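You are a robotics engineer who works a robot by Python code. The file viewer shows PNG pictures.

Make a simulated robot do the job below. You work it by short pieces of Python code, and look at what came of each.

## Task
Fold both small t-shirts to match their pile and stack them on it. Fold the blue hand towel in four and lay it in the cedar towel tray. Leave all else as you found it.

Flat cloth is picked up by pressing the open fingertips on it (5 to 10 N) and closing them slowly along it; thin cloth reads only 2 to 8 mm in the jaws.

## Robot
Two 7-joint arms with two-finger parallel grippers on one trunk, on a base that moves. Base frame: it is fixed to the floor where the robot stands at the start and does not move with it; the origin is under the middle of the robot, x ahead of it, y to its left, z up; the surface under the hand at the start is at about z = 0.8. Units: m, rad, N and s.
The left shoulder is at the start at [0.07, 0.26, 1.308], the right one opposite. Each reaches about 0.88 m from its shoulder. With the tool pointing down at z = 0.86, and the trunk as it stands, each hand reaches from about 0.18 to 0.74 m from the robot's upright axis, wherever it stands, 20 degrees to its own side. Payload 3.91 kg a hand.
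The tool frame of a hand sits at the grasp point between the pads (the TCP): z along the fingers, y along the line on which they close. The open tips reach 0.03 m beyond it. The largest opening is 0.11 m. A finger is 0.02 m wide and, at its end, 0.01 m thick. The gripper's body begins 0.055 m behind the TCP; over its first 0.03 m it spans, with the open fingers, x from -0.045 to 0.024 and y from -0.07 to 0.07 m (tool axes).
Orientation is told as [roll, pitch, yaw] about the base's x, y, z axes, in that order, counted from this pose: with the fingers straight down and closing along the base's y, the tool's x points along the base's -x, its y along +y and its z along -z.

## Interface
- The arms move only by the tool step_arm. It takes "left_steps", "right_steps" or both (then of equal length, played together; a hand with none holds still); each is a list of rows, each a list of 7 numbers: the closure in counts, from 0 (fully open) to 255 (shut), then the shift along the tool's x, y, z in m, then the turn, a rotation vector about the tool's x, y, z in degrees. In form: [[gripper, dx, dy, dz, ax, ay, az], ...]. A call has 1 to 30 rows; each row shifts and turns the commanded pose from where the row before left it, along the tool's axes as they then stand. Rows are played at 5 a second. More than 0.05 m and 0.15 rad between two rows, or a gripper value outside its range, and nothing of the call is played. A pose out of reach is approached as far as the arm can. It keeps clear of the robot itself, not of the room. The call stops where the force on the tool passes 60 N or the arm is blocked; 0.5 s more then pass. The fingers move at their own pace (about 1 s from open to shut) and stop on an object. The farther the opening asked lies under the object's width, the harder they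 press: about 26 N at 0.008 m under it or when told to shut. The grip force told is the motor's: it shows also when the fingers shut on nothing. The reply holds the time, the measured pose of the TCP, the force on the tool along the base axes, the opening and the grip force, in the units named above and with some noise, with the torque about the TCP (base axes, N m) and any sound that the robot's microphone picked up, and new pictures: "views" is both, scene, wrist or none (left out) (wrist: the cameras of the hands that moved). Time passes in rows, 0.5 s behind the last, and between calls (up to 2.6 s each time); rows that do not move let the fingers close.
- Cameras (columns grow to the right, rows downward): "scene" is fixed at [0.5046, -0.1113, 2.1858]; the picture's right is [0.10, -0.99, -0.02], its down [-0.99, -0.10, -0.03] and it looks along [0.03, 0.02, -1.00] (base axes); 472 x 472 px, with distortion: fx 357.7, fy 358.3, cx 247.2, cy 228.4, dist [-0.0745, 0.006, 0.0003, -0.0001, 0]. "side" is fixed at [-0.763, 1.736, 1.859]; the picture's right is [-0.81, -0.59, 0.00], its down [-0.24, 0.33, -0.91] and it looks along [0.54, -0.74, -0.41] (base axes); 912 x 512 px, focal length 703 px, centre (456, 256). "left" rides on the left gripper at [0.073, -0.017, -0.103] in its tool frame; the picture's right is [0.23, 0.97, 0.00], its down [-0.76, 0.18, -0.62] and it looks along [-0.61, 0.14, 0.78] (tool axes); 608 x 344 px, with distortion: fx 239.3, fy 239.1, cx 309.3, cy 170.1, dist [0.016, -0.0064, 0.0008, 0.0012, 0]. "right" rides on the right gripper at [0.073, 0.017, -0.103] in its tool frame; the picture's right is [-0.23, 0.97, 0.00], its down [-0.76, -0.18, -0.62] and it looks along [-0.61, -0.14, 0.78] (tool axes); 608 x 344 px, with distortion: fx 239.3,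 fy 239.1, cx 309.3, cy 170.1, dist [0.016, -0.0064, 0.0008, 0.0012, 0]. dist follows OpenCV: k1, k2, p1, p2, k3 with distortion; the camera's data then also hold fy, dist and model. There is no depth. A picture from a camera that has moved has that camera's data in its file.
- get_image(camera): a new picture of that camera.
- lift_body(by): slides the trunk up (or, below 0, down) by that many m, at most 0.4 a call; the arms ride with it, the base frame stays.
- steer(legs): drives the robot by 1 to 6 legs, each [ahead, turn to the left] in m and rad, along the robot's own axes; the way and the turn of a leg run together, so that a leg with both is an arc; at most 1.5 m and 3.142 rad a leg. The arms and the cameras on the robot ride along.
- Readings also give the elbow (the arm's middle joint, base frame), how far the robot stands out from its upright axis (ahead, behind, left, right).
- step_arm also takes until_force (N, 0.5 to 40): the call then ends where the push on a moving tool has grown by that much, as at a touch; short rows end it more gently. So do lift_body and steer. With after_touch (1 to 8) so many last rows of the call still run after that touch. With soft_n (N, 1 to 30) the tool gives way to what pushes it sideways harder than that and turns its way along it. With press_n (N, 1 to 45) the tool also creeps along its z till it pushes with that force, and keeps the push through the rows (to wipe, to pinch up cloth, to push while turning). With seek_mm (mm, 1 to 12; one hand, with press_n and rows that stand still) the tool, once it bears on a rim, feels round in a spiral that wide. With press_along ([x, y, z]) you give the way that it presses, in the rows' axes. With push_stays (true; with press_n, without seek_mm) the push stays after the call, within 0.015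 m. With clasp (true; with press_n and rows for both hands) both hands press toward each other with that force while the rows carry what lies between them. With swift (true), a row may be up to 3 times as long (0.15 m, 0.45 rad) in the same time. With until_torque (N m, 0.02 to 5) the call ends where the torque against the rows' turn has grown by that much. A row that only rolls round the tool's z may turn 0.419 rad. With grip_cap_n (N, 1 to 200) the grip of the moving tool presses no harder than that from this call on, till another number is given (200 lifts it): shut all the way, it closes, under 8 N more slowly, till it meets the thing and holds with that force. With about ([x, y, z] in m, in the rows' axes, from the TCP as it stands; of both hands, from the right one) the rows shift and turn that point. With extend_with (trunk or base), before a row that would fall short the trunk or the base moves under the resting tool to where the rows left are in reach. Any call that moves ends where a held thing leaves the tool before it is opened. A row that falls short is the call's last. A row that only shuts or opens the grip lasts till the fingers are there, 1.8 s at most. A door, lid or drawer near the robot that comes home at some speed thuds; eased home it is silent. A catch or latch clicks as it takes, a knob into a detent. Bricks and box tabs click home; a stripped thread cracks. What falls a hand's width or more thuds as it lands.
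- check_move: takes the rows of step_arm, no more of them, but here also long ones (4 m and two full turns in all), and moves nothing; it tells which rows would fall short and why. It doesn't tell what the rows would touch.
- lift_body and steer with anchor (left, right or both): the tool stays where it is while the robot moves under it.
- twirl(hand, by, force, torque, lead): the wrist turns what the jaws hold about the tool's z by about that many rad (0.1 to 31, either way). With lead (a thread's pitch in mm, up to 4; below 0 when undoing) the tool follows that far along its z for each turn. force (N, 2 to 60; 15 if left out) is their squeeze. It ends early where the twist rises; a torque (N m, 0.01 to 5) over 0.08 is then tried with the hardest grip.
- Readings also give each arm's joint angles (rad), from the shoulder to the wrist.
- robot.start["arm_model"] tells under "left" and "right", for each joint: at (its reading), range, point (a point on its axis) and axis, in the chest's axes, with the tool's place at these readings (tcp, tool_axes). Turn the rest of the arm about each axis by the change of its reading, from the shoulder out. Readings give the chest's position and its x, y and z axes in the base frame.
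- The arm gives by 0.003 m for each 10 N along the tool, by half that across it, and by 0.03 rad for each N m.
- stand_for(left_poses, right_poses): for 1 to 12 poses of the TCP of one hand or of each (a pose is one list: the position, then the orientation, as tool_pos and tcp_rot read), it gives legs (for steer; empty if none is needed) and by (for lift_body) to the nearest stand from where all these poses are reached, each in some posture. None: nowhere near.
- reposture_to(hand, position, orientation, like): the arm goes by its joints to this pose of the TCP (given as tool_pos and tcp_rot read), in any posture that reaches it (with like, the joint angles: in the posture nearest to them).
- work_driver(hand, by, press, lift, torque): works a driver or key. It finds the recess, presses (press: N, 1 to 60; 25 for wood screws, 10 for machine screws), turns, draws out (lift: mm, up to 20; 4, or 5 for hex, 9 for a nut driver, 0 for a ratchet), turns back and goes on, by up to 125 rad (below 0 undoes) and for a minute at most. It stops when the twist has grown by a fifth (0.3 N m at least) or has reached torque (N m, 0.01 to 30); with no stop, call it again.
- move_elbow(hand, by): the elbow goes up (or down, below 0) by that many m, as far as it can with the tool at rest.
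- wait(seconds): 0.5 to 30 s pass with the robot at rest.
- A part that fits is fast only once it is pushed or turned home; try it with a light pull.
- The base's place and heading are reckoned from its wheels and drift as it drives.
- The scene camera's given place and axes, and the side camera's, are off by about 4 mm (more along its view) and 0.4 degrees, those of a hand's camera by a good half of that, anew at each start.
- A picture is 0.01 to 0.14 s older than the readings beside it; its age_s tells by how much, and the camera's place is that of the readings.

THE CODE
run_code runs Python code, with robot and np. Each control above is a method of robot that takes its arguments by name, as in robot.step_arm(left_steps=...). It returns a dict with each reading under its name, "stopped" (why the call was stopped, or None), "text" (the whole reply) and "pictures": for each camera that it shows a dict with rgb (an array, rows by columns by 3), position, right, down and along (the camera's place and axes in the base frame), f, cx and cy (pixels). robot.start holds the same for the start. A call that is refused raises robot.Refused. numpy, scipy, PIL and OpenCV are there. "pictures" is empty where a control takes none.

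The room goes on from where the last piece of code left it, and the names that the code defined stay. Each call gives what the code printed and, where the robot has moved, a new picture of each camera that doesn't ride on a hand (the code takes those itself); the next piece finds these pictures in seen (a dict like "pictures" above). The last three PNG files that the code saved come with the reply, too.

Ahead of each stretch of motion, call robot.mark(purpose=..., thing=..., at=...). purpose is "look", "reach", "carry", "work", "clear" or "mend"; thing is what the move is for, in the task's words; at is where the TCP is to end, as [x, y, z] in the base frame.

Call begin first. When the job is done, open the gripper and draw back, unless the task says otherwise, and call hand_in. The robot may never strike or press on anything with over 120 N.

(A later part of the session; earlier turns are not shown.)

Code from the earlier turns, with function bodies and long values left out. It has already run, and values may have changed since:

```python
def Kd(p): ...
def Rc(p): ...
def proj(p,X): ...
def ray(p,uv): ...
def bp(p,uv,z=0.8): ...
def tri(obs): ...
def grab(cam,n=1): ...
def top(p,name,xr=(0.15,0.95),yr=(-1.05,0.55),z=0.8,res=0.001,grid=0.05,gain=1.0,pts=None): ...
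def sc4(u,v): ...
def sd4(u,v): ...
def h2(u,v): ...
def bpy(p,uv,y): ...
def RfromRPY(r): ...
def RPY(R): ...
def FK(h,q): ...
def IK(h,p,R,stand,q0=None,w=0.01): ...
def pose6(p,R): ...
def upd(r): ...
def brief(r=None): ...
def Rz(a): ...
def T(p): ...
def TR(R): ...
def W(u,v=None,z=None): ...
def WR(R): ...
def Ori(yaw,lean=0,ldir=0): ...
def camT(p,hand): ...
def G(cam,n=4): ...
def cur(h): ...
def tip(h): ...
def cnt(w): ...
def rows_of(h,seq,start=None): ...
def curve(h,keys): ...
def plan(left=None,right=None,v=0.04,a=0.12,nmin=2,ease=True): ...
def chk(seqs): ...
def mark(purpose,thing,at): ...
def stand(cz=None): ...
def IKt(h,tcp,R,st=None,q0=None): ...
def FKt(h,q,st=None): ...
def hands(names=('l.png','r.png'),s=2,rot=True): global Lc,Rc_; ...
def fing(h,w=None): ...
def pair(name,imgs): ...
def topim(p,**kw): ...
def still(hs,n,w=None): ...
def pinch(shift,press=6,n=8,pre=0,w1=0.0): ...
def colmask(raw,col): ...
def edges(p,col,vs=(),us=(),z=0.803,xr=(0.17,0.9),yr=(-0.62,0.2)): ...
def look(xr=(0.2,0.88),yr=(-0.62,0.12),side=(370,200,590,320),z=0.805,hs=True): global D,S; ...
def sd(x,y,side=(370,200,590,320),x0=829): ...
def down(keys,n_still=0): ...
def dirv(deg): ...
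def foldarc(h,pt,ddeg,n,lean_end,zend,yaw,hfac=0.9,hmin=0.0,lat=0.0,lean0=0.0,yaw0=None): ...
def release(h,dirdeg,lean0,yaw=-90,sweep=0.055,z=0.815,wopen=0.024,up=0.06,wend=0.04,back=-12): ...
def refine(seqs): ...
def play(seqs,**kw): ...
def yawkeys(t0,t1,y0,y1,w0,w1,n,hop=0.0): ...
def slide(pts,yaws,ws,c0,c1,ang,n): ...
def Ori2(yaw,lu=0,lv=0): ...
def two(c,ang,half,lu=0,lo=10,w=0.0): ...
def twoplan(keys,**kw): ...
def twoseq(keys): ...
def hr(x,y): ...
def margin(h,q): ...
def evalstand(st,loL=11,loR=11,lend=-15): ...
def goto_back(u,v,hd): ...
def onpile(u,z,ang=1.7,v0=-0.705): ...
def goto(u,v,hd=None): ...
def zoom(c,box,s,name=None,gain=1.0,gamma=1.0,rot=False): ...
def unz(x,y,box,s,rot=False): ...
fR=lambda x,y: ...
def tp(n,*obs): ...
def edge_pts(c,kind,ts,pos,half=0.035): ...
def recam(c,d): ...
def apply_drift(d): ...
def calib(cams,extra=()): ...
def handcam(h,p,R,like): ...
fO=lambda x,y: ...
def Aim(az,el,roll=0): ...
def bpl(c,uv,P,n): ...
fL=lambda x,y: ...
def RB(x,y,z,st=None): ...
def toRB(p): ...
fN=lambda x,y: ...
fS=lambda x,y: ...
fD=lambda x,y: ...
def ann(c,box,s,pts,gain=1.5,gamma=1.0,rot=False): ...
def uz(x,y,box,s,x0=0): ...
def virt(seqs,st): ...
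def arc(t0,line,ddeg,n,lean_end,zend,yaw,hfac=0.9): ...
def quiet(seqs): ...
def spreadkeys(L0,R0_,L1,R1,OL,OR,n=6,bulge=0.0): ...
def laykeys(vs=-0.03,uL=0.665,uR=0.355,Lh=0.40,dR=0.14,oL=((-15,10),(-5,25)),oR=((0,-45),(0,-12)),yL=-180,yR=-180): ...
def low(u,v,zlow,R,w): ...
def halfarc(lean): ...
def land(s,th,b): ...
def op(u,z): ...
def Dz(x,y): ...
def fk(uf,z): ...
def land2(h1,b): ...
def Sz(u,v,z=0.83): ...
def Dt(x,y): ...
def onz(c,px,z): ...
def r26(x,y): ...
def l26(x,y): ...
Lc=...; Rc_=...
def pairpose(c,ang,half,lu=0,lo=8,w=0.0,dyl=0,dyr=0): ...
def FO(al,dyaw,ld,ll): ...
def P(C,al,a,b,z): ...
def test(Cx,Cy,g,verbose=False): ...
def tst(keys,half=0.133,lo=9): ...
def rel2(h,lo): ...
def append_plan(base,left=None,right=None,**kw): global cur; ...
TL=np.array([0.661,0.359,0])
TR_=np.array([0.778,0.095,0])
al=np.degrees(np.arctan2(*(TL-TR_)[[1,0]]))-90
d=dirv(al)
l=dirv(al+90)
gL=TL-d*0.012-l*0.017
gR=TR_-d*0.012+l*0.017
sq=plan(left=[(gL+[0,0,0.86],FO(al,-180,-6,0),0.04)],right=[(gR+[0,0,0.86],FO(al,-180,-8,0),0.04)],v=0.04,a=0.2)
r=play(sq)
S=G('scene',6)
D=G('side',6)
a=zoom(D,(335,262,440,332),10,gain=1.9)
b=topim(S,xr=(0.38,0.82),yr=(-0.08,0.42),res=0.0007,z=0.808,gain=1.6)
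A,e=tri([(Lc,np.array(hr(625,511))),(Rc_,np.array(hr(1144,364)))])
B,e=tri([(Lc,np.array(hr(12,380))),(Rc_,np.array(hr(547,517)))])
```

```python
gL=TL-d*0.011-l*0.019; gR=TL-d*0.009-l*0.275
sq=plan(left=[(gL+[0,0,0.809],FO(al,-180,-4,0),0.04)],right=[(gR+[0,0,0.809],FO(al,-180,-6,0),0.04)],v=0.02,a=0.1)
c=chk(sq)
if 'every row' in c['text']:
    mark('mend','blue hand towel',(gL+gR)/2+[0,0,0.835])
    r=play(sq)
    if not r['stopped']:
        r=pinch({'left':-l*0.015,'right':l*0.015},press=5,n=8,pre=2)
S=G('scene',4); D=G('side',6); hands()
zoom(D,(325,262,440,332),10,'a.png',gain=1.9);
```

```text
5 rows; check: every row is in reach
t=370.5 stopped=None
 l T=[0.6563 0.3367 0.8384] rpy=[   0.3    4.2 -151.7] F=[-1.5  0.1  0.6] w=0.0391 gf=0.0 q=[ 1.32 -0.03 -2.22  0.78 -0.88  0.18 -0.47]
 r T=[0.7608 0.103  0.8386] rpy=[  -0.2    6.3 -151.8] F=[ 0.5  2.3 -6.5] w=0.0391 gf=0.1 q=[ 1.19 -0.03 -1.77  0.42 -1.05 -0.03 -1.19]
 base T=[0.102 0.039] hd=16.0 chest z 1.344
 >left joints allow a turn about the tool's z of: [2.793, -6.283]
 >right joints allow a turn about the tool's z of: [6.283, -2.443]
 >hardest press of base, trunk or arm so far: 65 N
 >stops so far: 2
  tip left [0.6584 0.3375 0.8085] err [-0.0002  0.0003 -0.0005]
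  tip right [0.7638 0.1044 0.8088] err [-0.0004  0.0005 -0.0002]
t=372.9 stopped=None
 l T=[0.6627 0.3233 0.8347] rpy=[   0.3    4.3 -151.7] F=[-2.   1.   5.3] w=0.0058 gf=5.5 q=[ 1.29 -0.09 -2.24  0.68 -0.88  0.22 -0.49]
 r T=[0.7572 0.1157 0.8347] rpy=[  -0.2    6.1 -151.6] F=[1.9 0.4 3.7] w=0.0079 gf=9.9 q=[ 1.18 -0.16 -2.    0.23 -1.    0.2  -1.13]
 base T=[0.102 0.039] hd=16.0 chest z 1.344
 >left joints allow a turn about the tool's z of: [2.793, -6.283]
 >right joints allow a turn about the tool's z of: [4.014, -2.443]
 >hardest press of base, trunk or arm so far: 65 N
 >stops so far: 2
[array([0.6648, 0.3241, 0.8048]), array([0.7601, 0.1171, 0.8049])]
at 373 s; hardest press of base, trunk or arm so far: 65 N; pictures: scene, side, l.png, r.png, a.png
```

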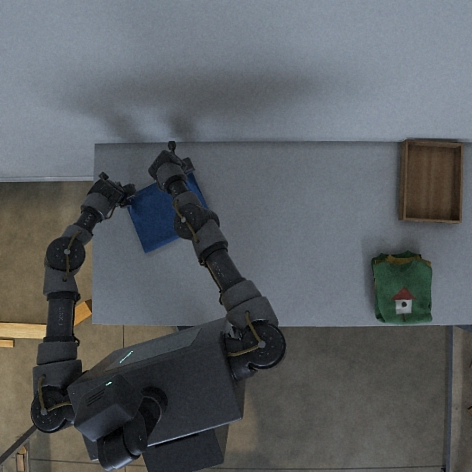

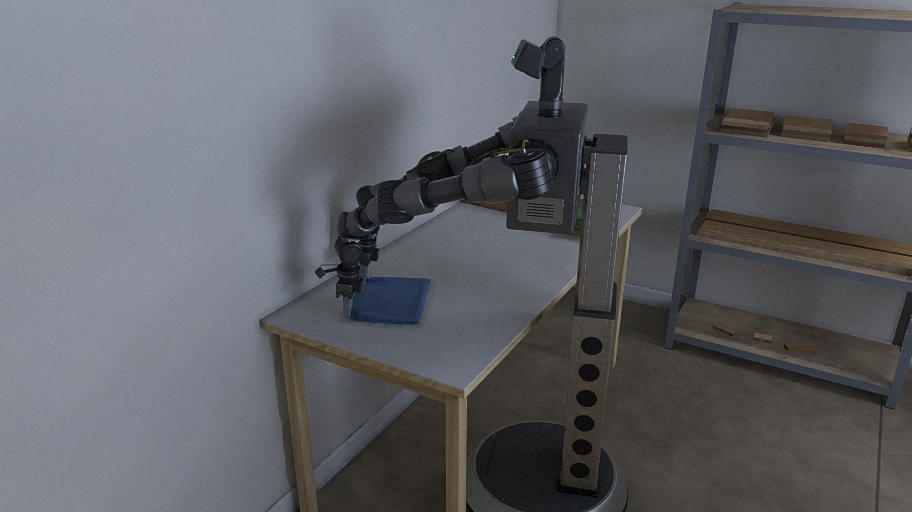

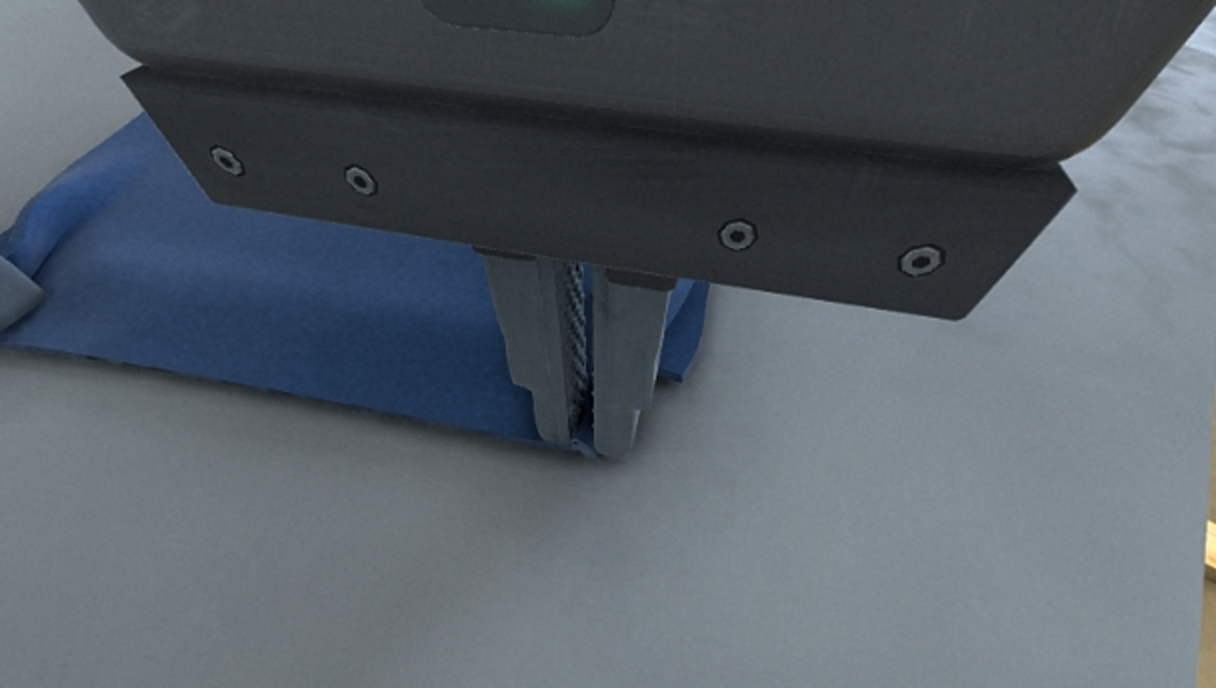

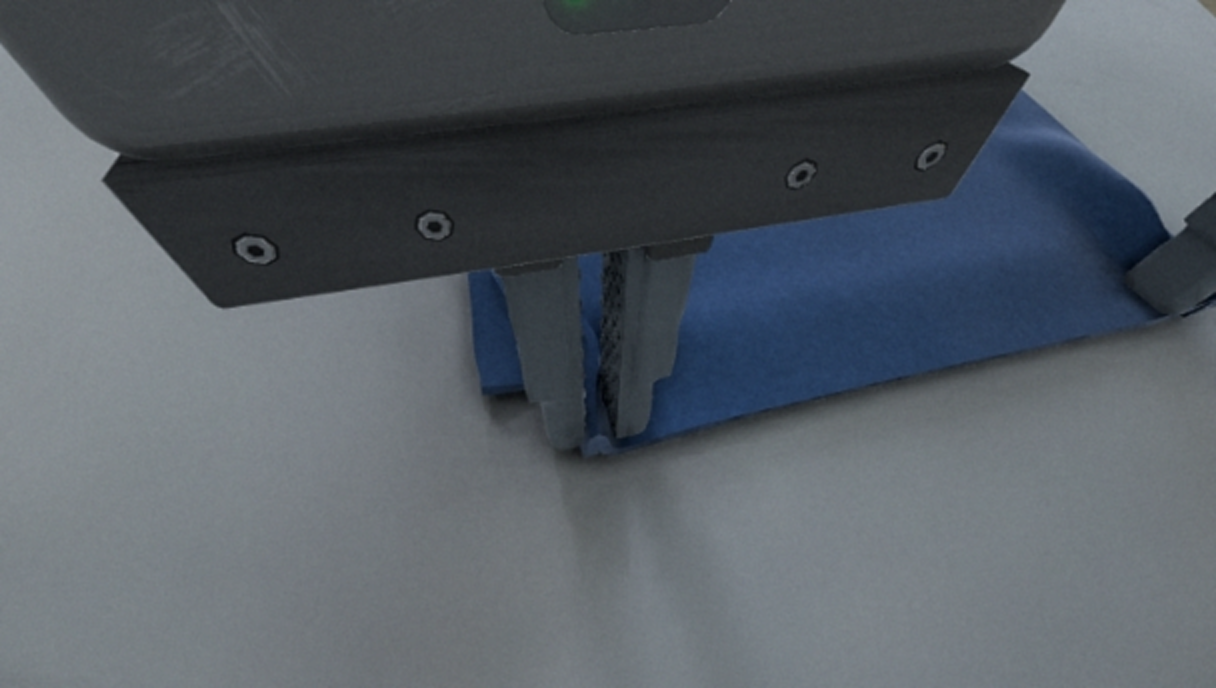

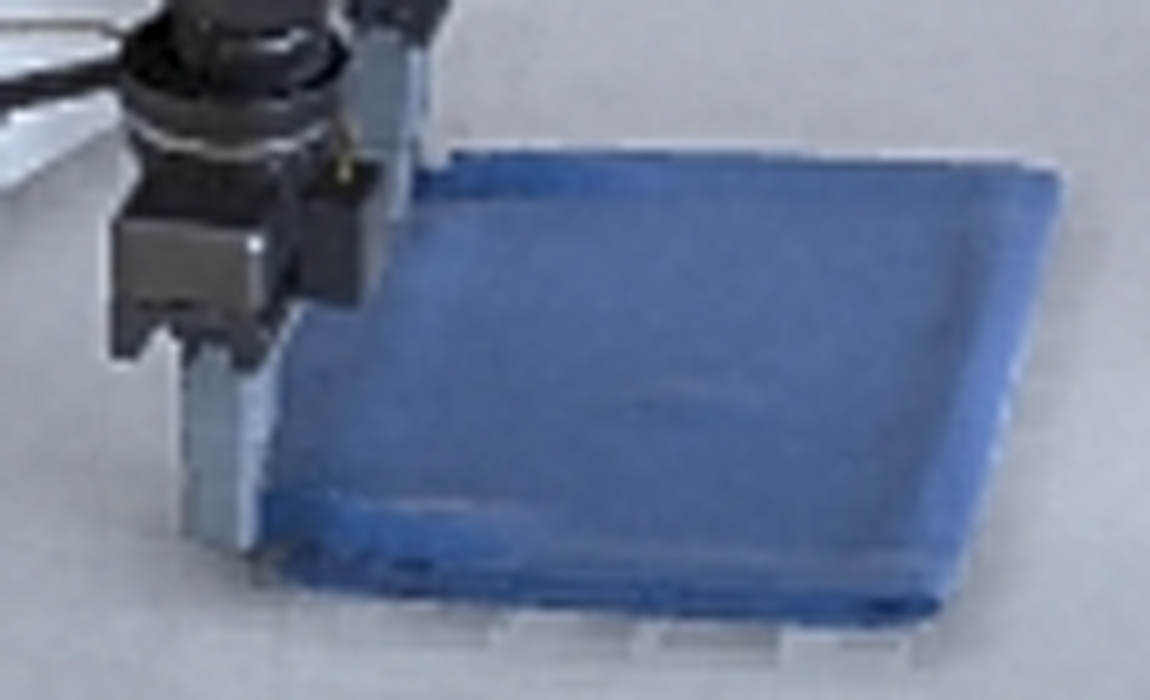

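```python
for n,c,px,z in(('botFL',Lc,(683,382),0.802),('botFR',Rc_,(483,393),0.804),('botFR',Rc_,(483,393),0.812),('sR',Rc_,(468,275),0.803),('eL',Lc,(500,438),0.803),('eR',Rc_,(700,430),0.803)):
    p=np.ravel(onz(c,hr(*px),z)); print(n,p.round(4),round((p-TL)@d,4),round((p-TL)@l,4))
tl,tr_=tip('left'),tip('right')
print([(round((p-TL)@d,4),round((p-TL)@l,4)) for p in(tl,tr_)])
a0=-0.031
keys=[(0.012,0.822,-8),(-0.025,0.865,-12),(-0.09,0.93,-16),(-0.16,0.98,-18),(-0.213,0.978,-18),(-0.175,0.962,-16),(-0.118,0.932,-13),(-0.078,0.89,-10),(-0.045,0.852,-7),(-0.014,0.82,-4)]
bl=(tl-TL)@l; br=(tr_-TL)@l
KL=[(TL+d*(a0+a)+l*bl+[0,0,z],FO(al,-180,lu,5*min(1,(z-0.81)/0.08)),0) for a,z,lu in keys]
KR=[(TL+d*(a0+a+0.001)+l*br+[0,0,z],FO(al,-180,lu,-5*min(1,(z-0.81)/0.08)),0) for a,z,lu in keys]
sq=plan(left=KL,right=KR,v=0.026,a=0.1)
c=chk(sq)
```

```text
botFL [0.633  0.3387 0.802 ] -0.0338 -0.0072
botFR [0.756  0.0791 0.804 ] -0.0265 -0.2944
botFR [0.7596 0.0817 0.812 ] -0.0222 -0.2935
sR [0.7082 0.0572 0.803 ] -0.0791 -0.295
eL [0.685  0.3032 0.803 ] -0.0007 -0.0607
eR [0.7541 0.1502 0.803 ] 0.0005 -0.2286
[(np.float64(-0.0106), np.float64(-0.0335)), (np.float64(-0.0074), np.float64(-0.2613))]
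24 rows; check: every row is in reach
at 373 s; hardest press of base, trunk or arm so far: 65 N; pictures: scene, side
```

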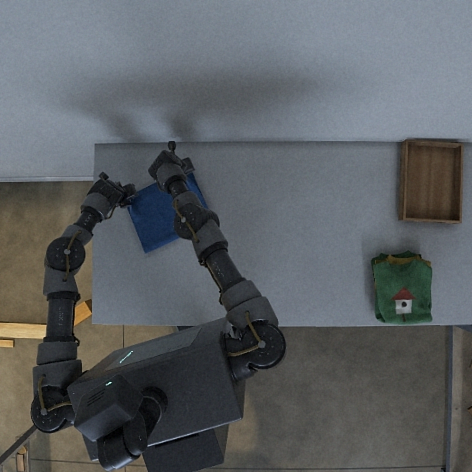

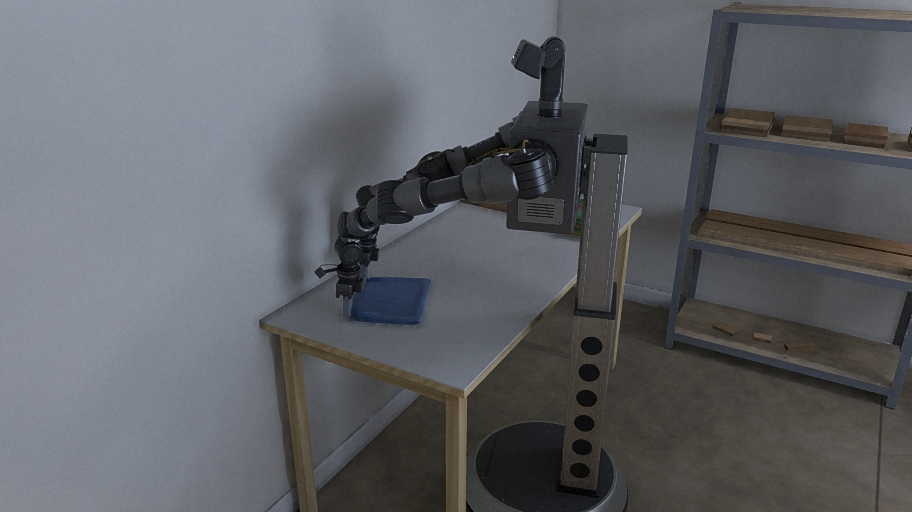

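```python
def mk(keys,aL,aR,bL,bR):
    KL=[(TL+d*(aL+a)+l*bL+[0,0,z],FO(al,-180,lu,5*min(1,(z-0.81)/0.08)),0) for a,z,lu in keys]
    KR=[(TL+d*(aR+a)+l*bR+[0,0,z],FO(al,-180,lu,-5*min(1,(z-0.81)/0.08)),0) for a,z,lu in keys]
    return KL,KR
KL,KR=mk(keys[:5],-0.033,-0.026,bl,br)
sq=plan(left=KL,right=KR,v=0.026,a=0.1)
c=chk(sq)
if 'every row' in c['text']:
    mark('mend','blue hand towel',(KL[-1][0]+KR[-1][0])/2+[0,0,0.03])
    r=play(sq); print(r['stopped'])
S=G('scene',6); D=G('side',6); hands()
a=zoom(D,(335,225,460,335),7,gain=1.9); b=topim(S,xr=(0.38,0.82),yr=(-0.08,0.42),res=0.0007,z=0.804,gain=1.6)
pair('a.png',[a,b])
```

```text
14 rows; check: every row is in reach
t=376.2 stopped=None
 l T=[0.4421 0.2261 1.0048] rpy=[   5.1   17.8 -150.6] F=[-1.3  0.2  0.2] w=0.0056 gf=4.3 q=[ 1.69 -0.02 -2.1   2.29 -1.25 -0.52  0.83]
 r T=[0.5395 0.019  1.0014] rpy=[  -5.2   17.8 -152.8] F=[ 0.   2.7 -6.7] w=0.0059 gf=4.4 q=[ 1.59  0.41 -2.    2.32 -1.2  -0.59  0.16]
 base T=[0.102 0.039] hd=16.0 chest z 1.343
 >left joints allow a turn about the tool's z of: [3.84, -2.094]
 >right joints allow a turn about the tool's z of: [2.793, -3.142]
 >hardest press of base, trunk or arm so far: 65 N
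 >stops so far: 2
  tip left [0.4515 0.2276 0.9764] err [ 0.0019 -0.0011 -0.0016]
  tip right [0.5469 0.0251 0.973 ] err [-0.0015  0.0018 -0.005 ]
None
at 377 s; hardest press of base, trunk or arm so far: 65 N; pictures: scene, side, l.png, r.png, a.png
```

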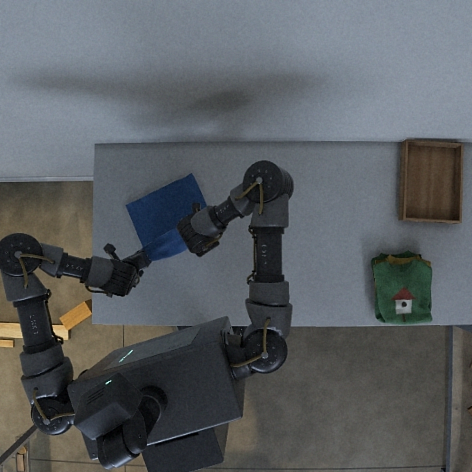

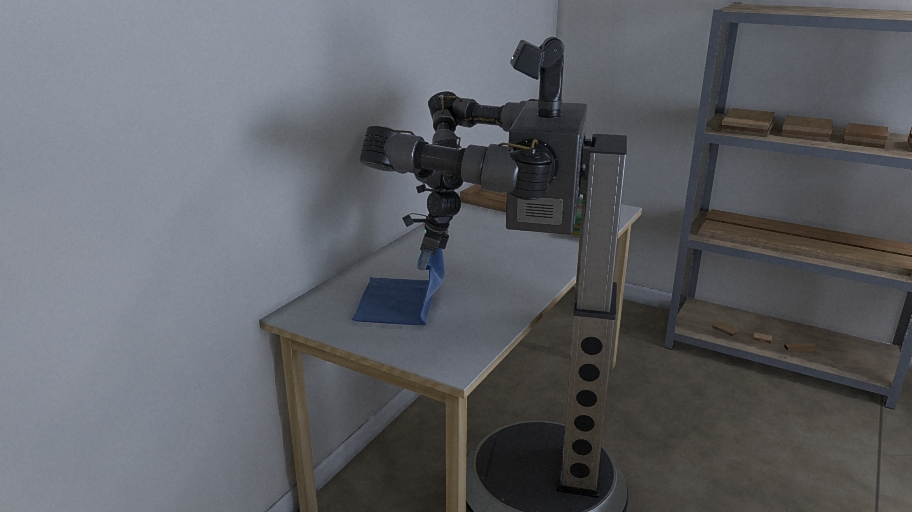

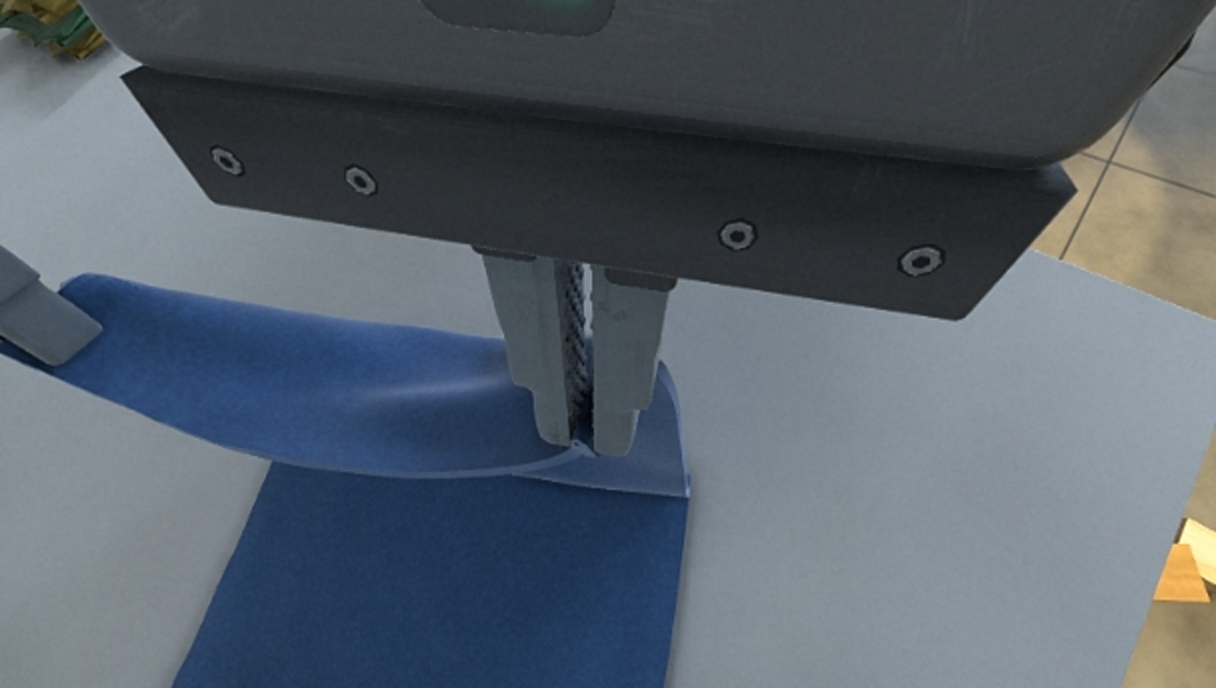

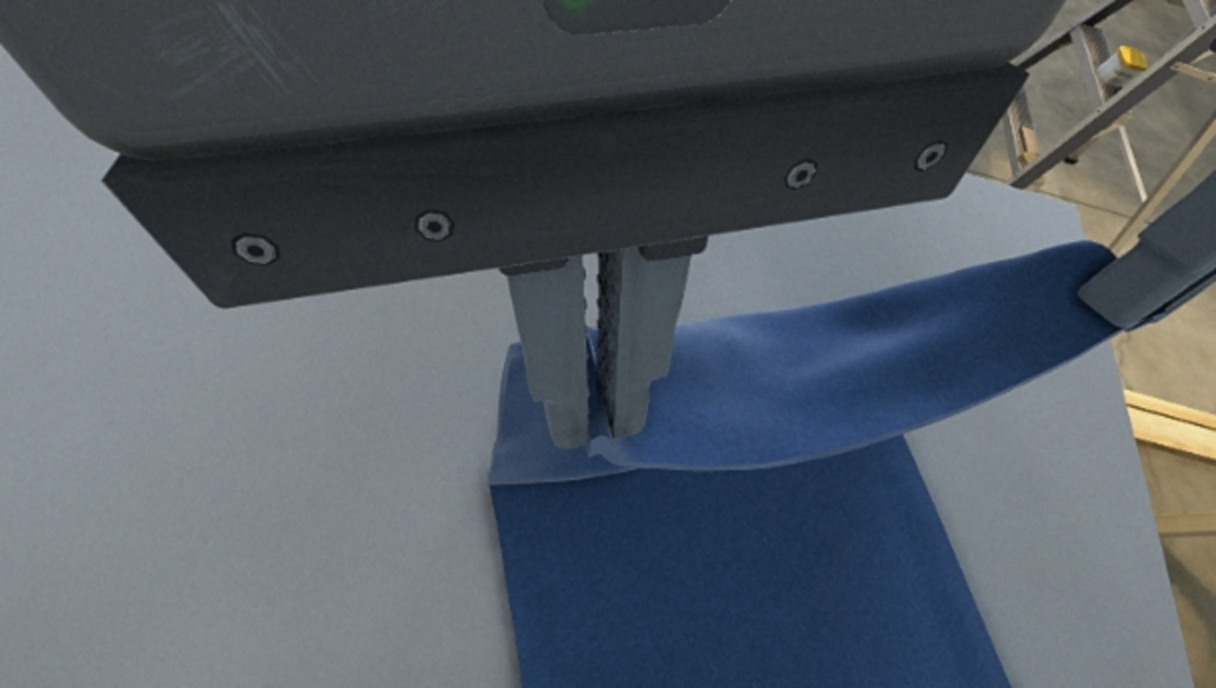

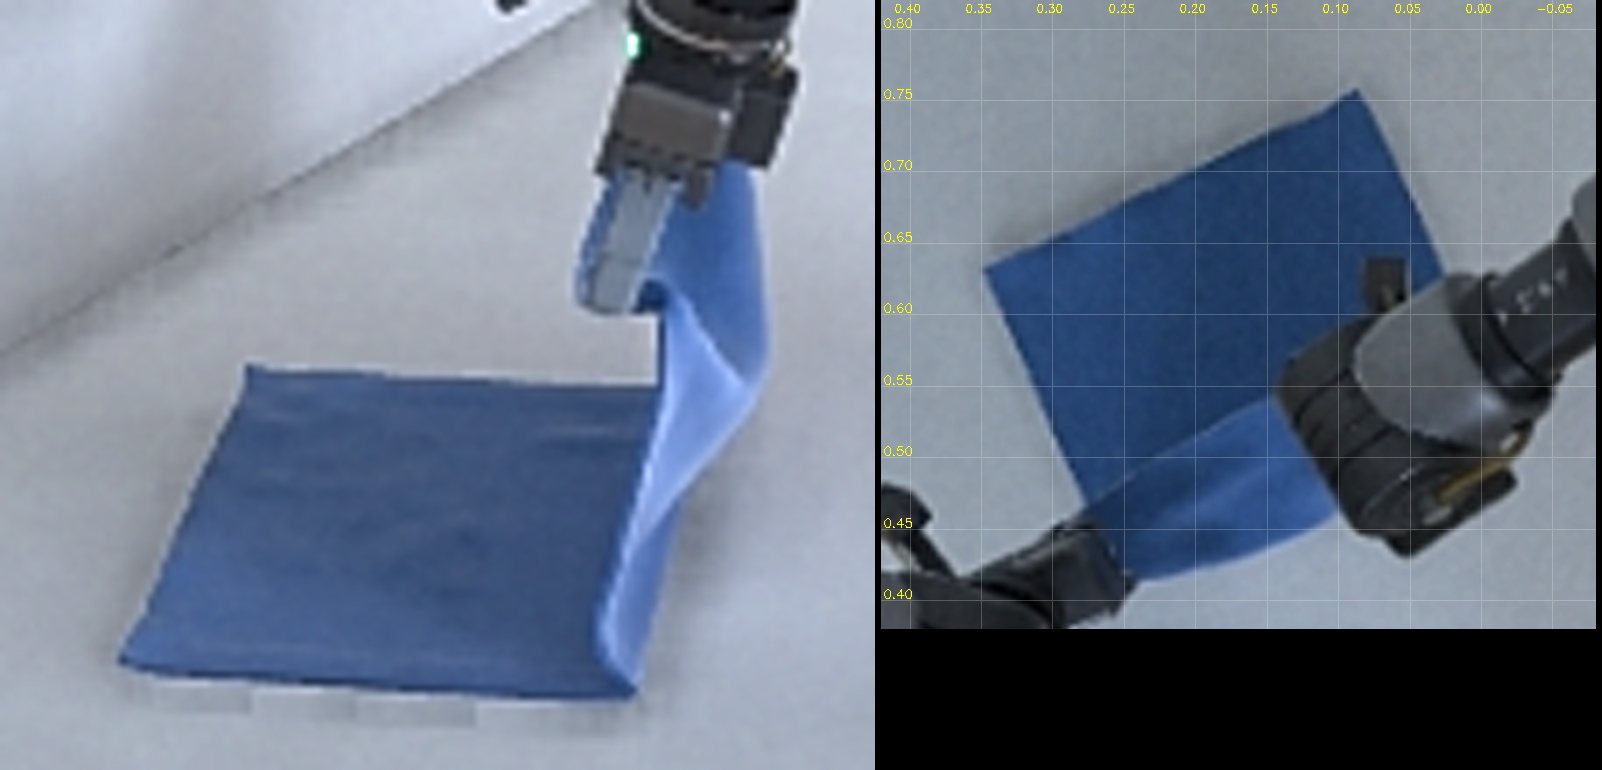

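```python
def mk(keys,aL,aR,bL,bR):
    KL=[(TL+d*(aL+a)+l*bL+[0,0,z],FO(al,-180,lu,lo),0) for a,z,lu,lo in keys]
    KR=[(TL+d*(aR+a)+l*bR+[0,0,z],FO(al,-180,lu,-lo),0) for a,z,lu,lo in keys]
    return KL,KR
kb=[(-0.252,0.985,-14,7),(-0.29,0.972,-8,9),(-0.312,0.94,-5,10)]
KL,KR=mk(kb,-0.033,-0.026,bl-0.001,br+0.001)
sq=plan(left=KL,right=KR,v=0.026,a=0.1)
c=chk(sq)
print(rows_of('left',sq['left'])[0],toRB(KL[-1][0]),toRB(KR[-1][0]))
if 'every row' in c['text']:
    mark('mend','blue hand towel',(KL[-1][0]+KR[-1][0])/2+[0,0,0.03])
    r=play(sq); print(r['stopped'])
    S=G('scene',6); D=G('side',6); hands()
    a=zoom(D,(335,225,480,335),7,gain=1.9); b=topim(S,xr=(0.28,0.82),yr=(-0.1,0.42),res=0.0007,z=0.804,gain=1.6)
    pair('a.png',[a,b])
```

```text
7 rows; check: every row is in reach
[255.0, -0.008115283262795687, -0.00012531625256024064, -0.007207771113717451, -0.5404453080084871, -0.9878877952110995, -0.04373489470934991] [0.28994929 0.06551142 0.94      ] [ 0.32279382 -0.15797885  0.94      ]
t=378.7 stopped=None
 l T=[0.3552 0.1911 0.9688] rpy=[   9.9    5.  -151.1] F=[-1.   0.3  0.5] w=0.0056 gf=4.4 q=[ 1.55 -0.02 -2.12  2.4  -1.14 -0.61  0.87]
 r T=[ 0.4574 -0.022   0.9692] rpy=[ -10.     4.9 -152. ] F=[ 0.4  2.4 -6.9] w=0.0059 gf=4.3 q=[ 1.47  0.5  -2.01  2.44 -1.13 -0.54  0.13]
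 base T=[0.102 0.039] hd=16.0 chest z 1.341
 >left joints allow a turn about the tool's z of: [3.84, -2.094]
 >right joints allow a turn about the tool's z of: [2.793, -3.142]
 >hardest press of base, trunk or arm so far: 65 N
 >stops so far: 2
  tip left [0.3597 0.1874 0.9394] err [ 0.0001 -0.0002 -0.0006]
  tip right [ 0.4577 -0.0162  0.9398] err [ 0.0002 -0.0003 -0.0002]
None
at 379 s; hardest press of base, trunk or arm so far: 65 N; pictures: scene, side, l.png, r.png, a.png
```

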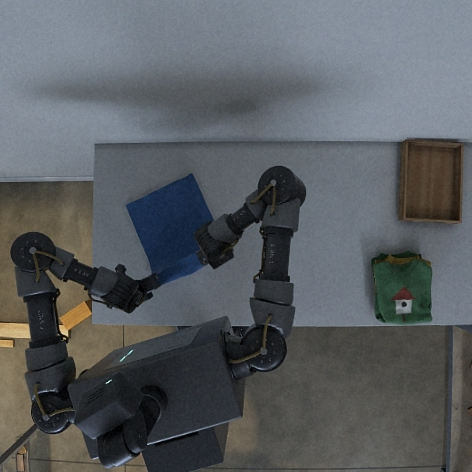

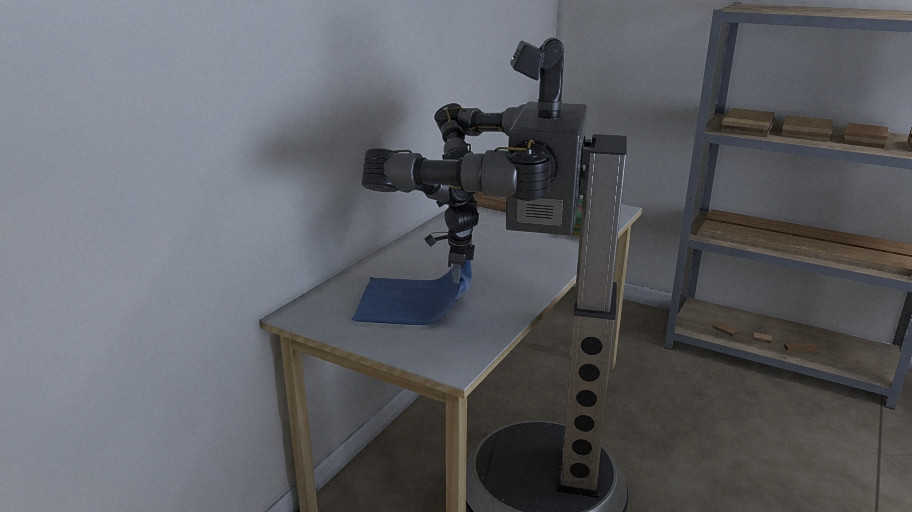

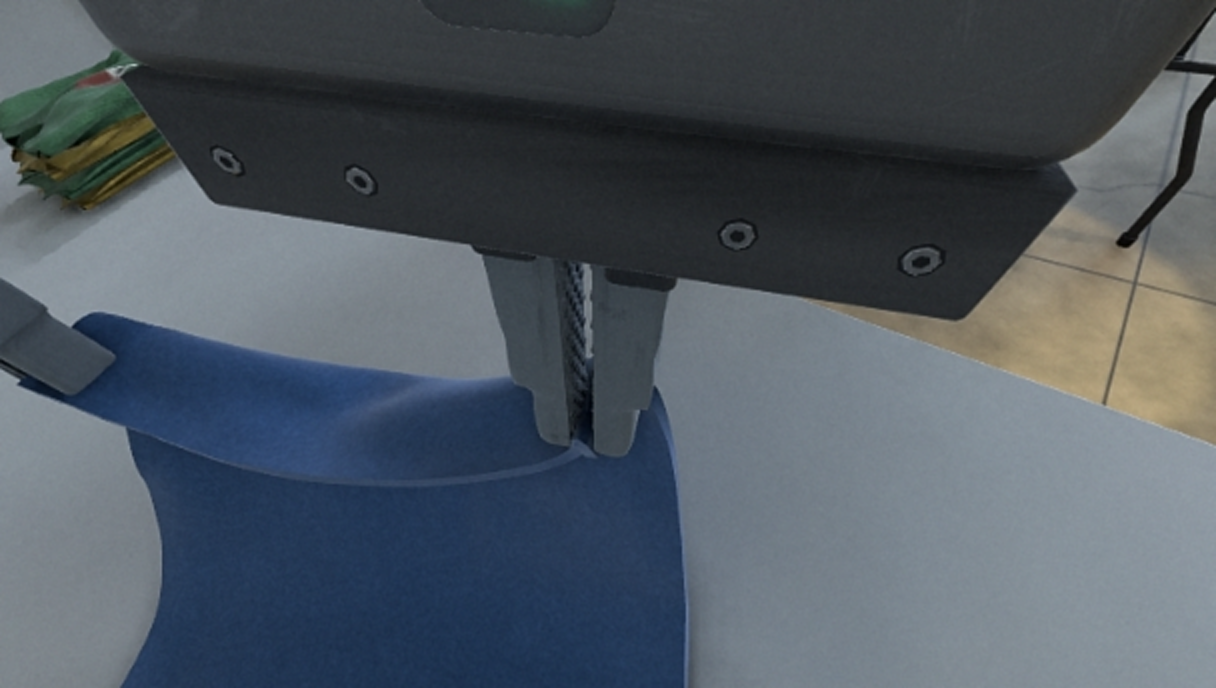

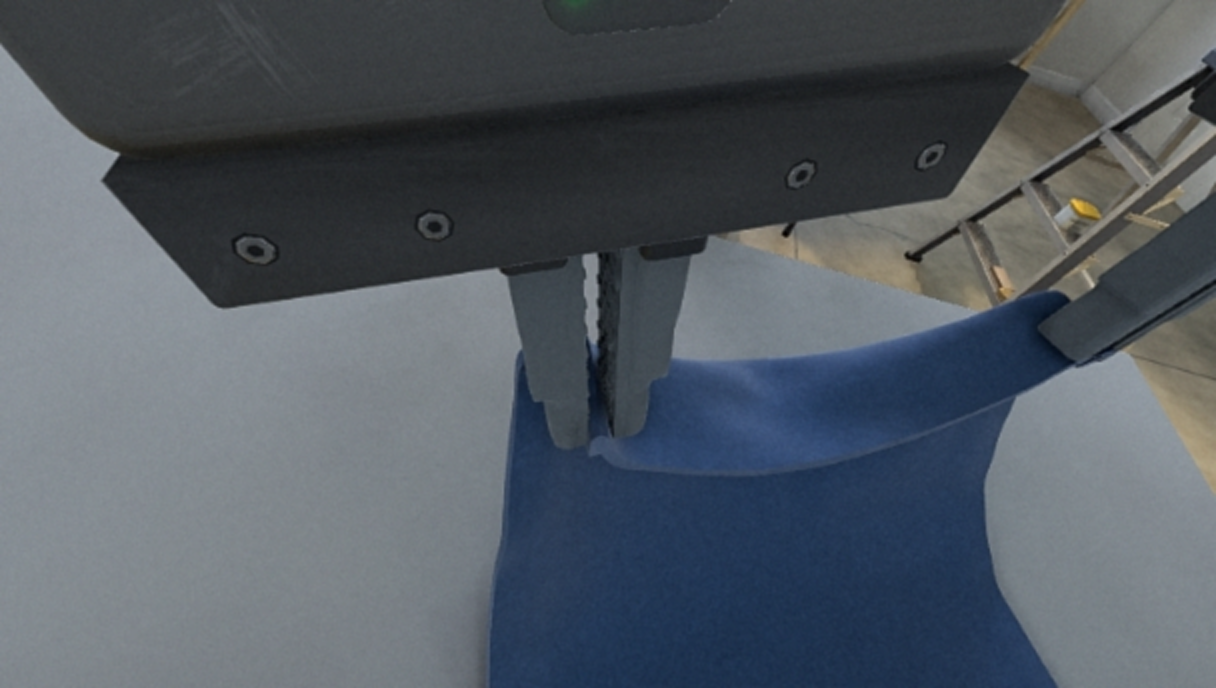

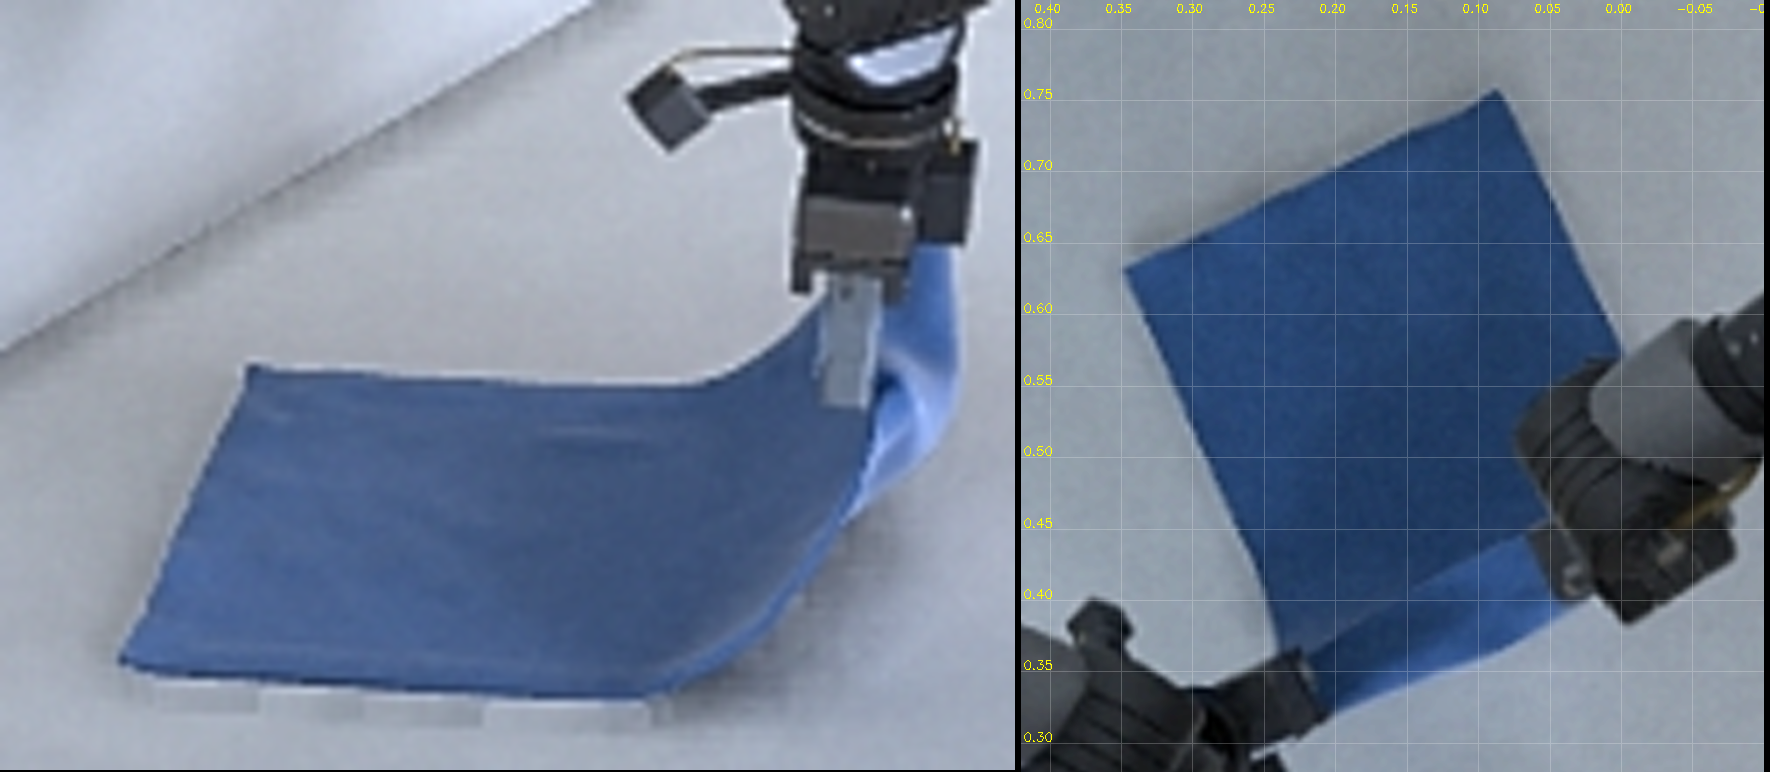

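```python
kf=[(-0.275,0.945,-8,9),(-0.225,0.96,-13,8),(-0.173,0.958,-16,6),(-0.115,0.93,-14,5),(-0.075,0.891,-10,4),(-0.043,0.853,-7,2),(-0.014,0.82,-4,0)]
KL,KR=mk(kf,-0.032,-0.023,bl,br)
sq=plan(left=KL,right=KR,v=0.024,a=0.1)
c=chk(sq)
if 'every row' in c['text']:
    mark('mend','blue hand towel',(KL[-1][0]+KR[-1][0])/2+[0,0,0.03])
    r=play(sq); print(r['stopped'])
    S=G('scene',6); D=G('side',6); hands()
    a=zoom(D,(335,262,450,335),9,gain=1.9); b=topim(S,xr=(0.38,0.82),yr=(-0.08,0.42),res=0.0007,z=0.808,gain=1.6)
    pair('a.png',[a,b])
```

```text
17 rows; check: every row is in reach
t=382.7 stopped=None
 l T=[0.6312 0.3081 0.8498] rpy=[   0.3    3.8 -152.1] F=[-1.6  0.3  0.3] w=0.0056 gf=4.5 q=[ 1.36  0.01 -2.16  1.01 -0.92  0.05 -0.37]
 r T=[0.7316 0.1046 0.8511] rpy=[   0.     3.9 -151.5] F=[ 0.   2.3 -6.9] w=0.0059 gf=4.1 q=[ 1.32  0.04 -2.08  0.81 -0.96  0.1  -0.8 ]
 base T=[0.102 0.039] hd=16.0 chest z 1.344
 >left joints allow a turn about the tool's z of: [2.793, -6.283]
 >right joints allow a turn about the tool's z of: [6.283, -2.443]
 >hardest press of base, trunk or arm so far: 65 N
 >stops so far: 2
  tip left [0.633  0.3087 0.8199] err [ 0.0005 -0.001  -0.0001]
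  tip right [0.7334 0.1054 0.8212] err [0.0004 0.0003 0.0012]
None
at 383 s; hardest press of base, trunk or arm so far: 65 N; pictures: scene, side, l.png, r.png, a.png
```

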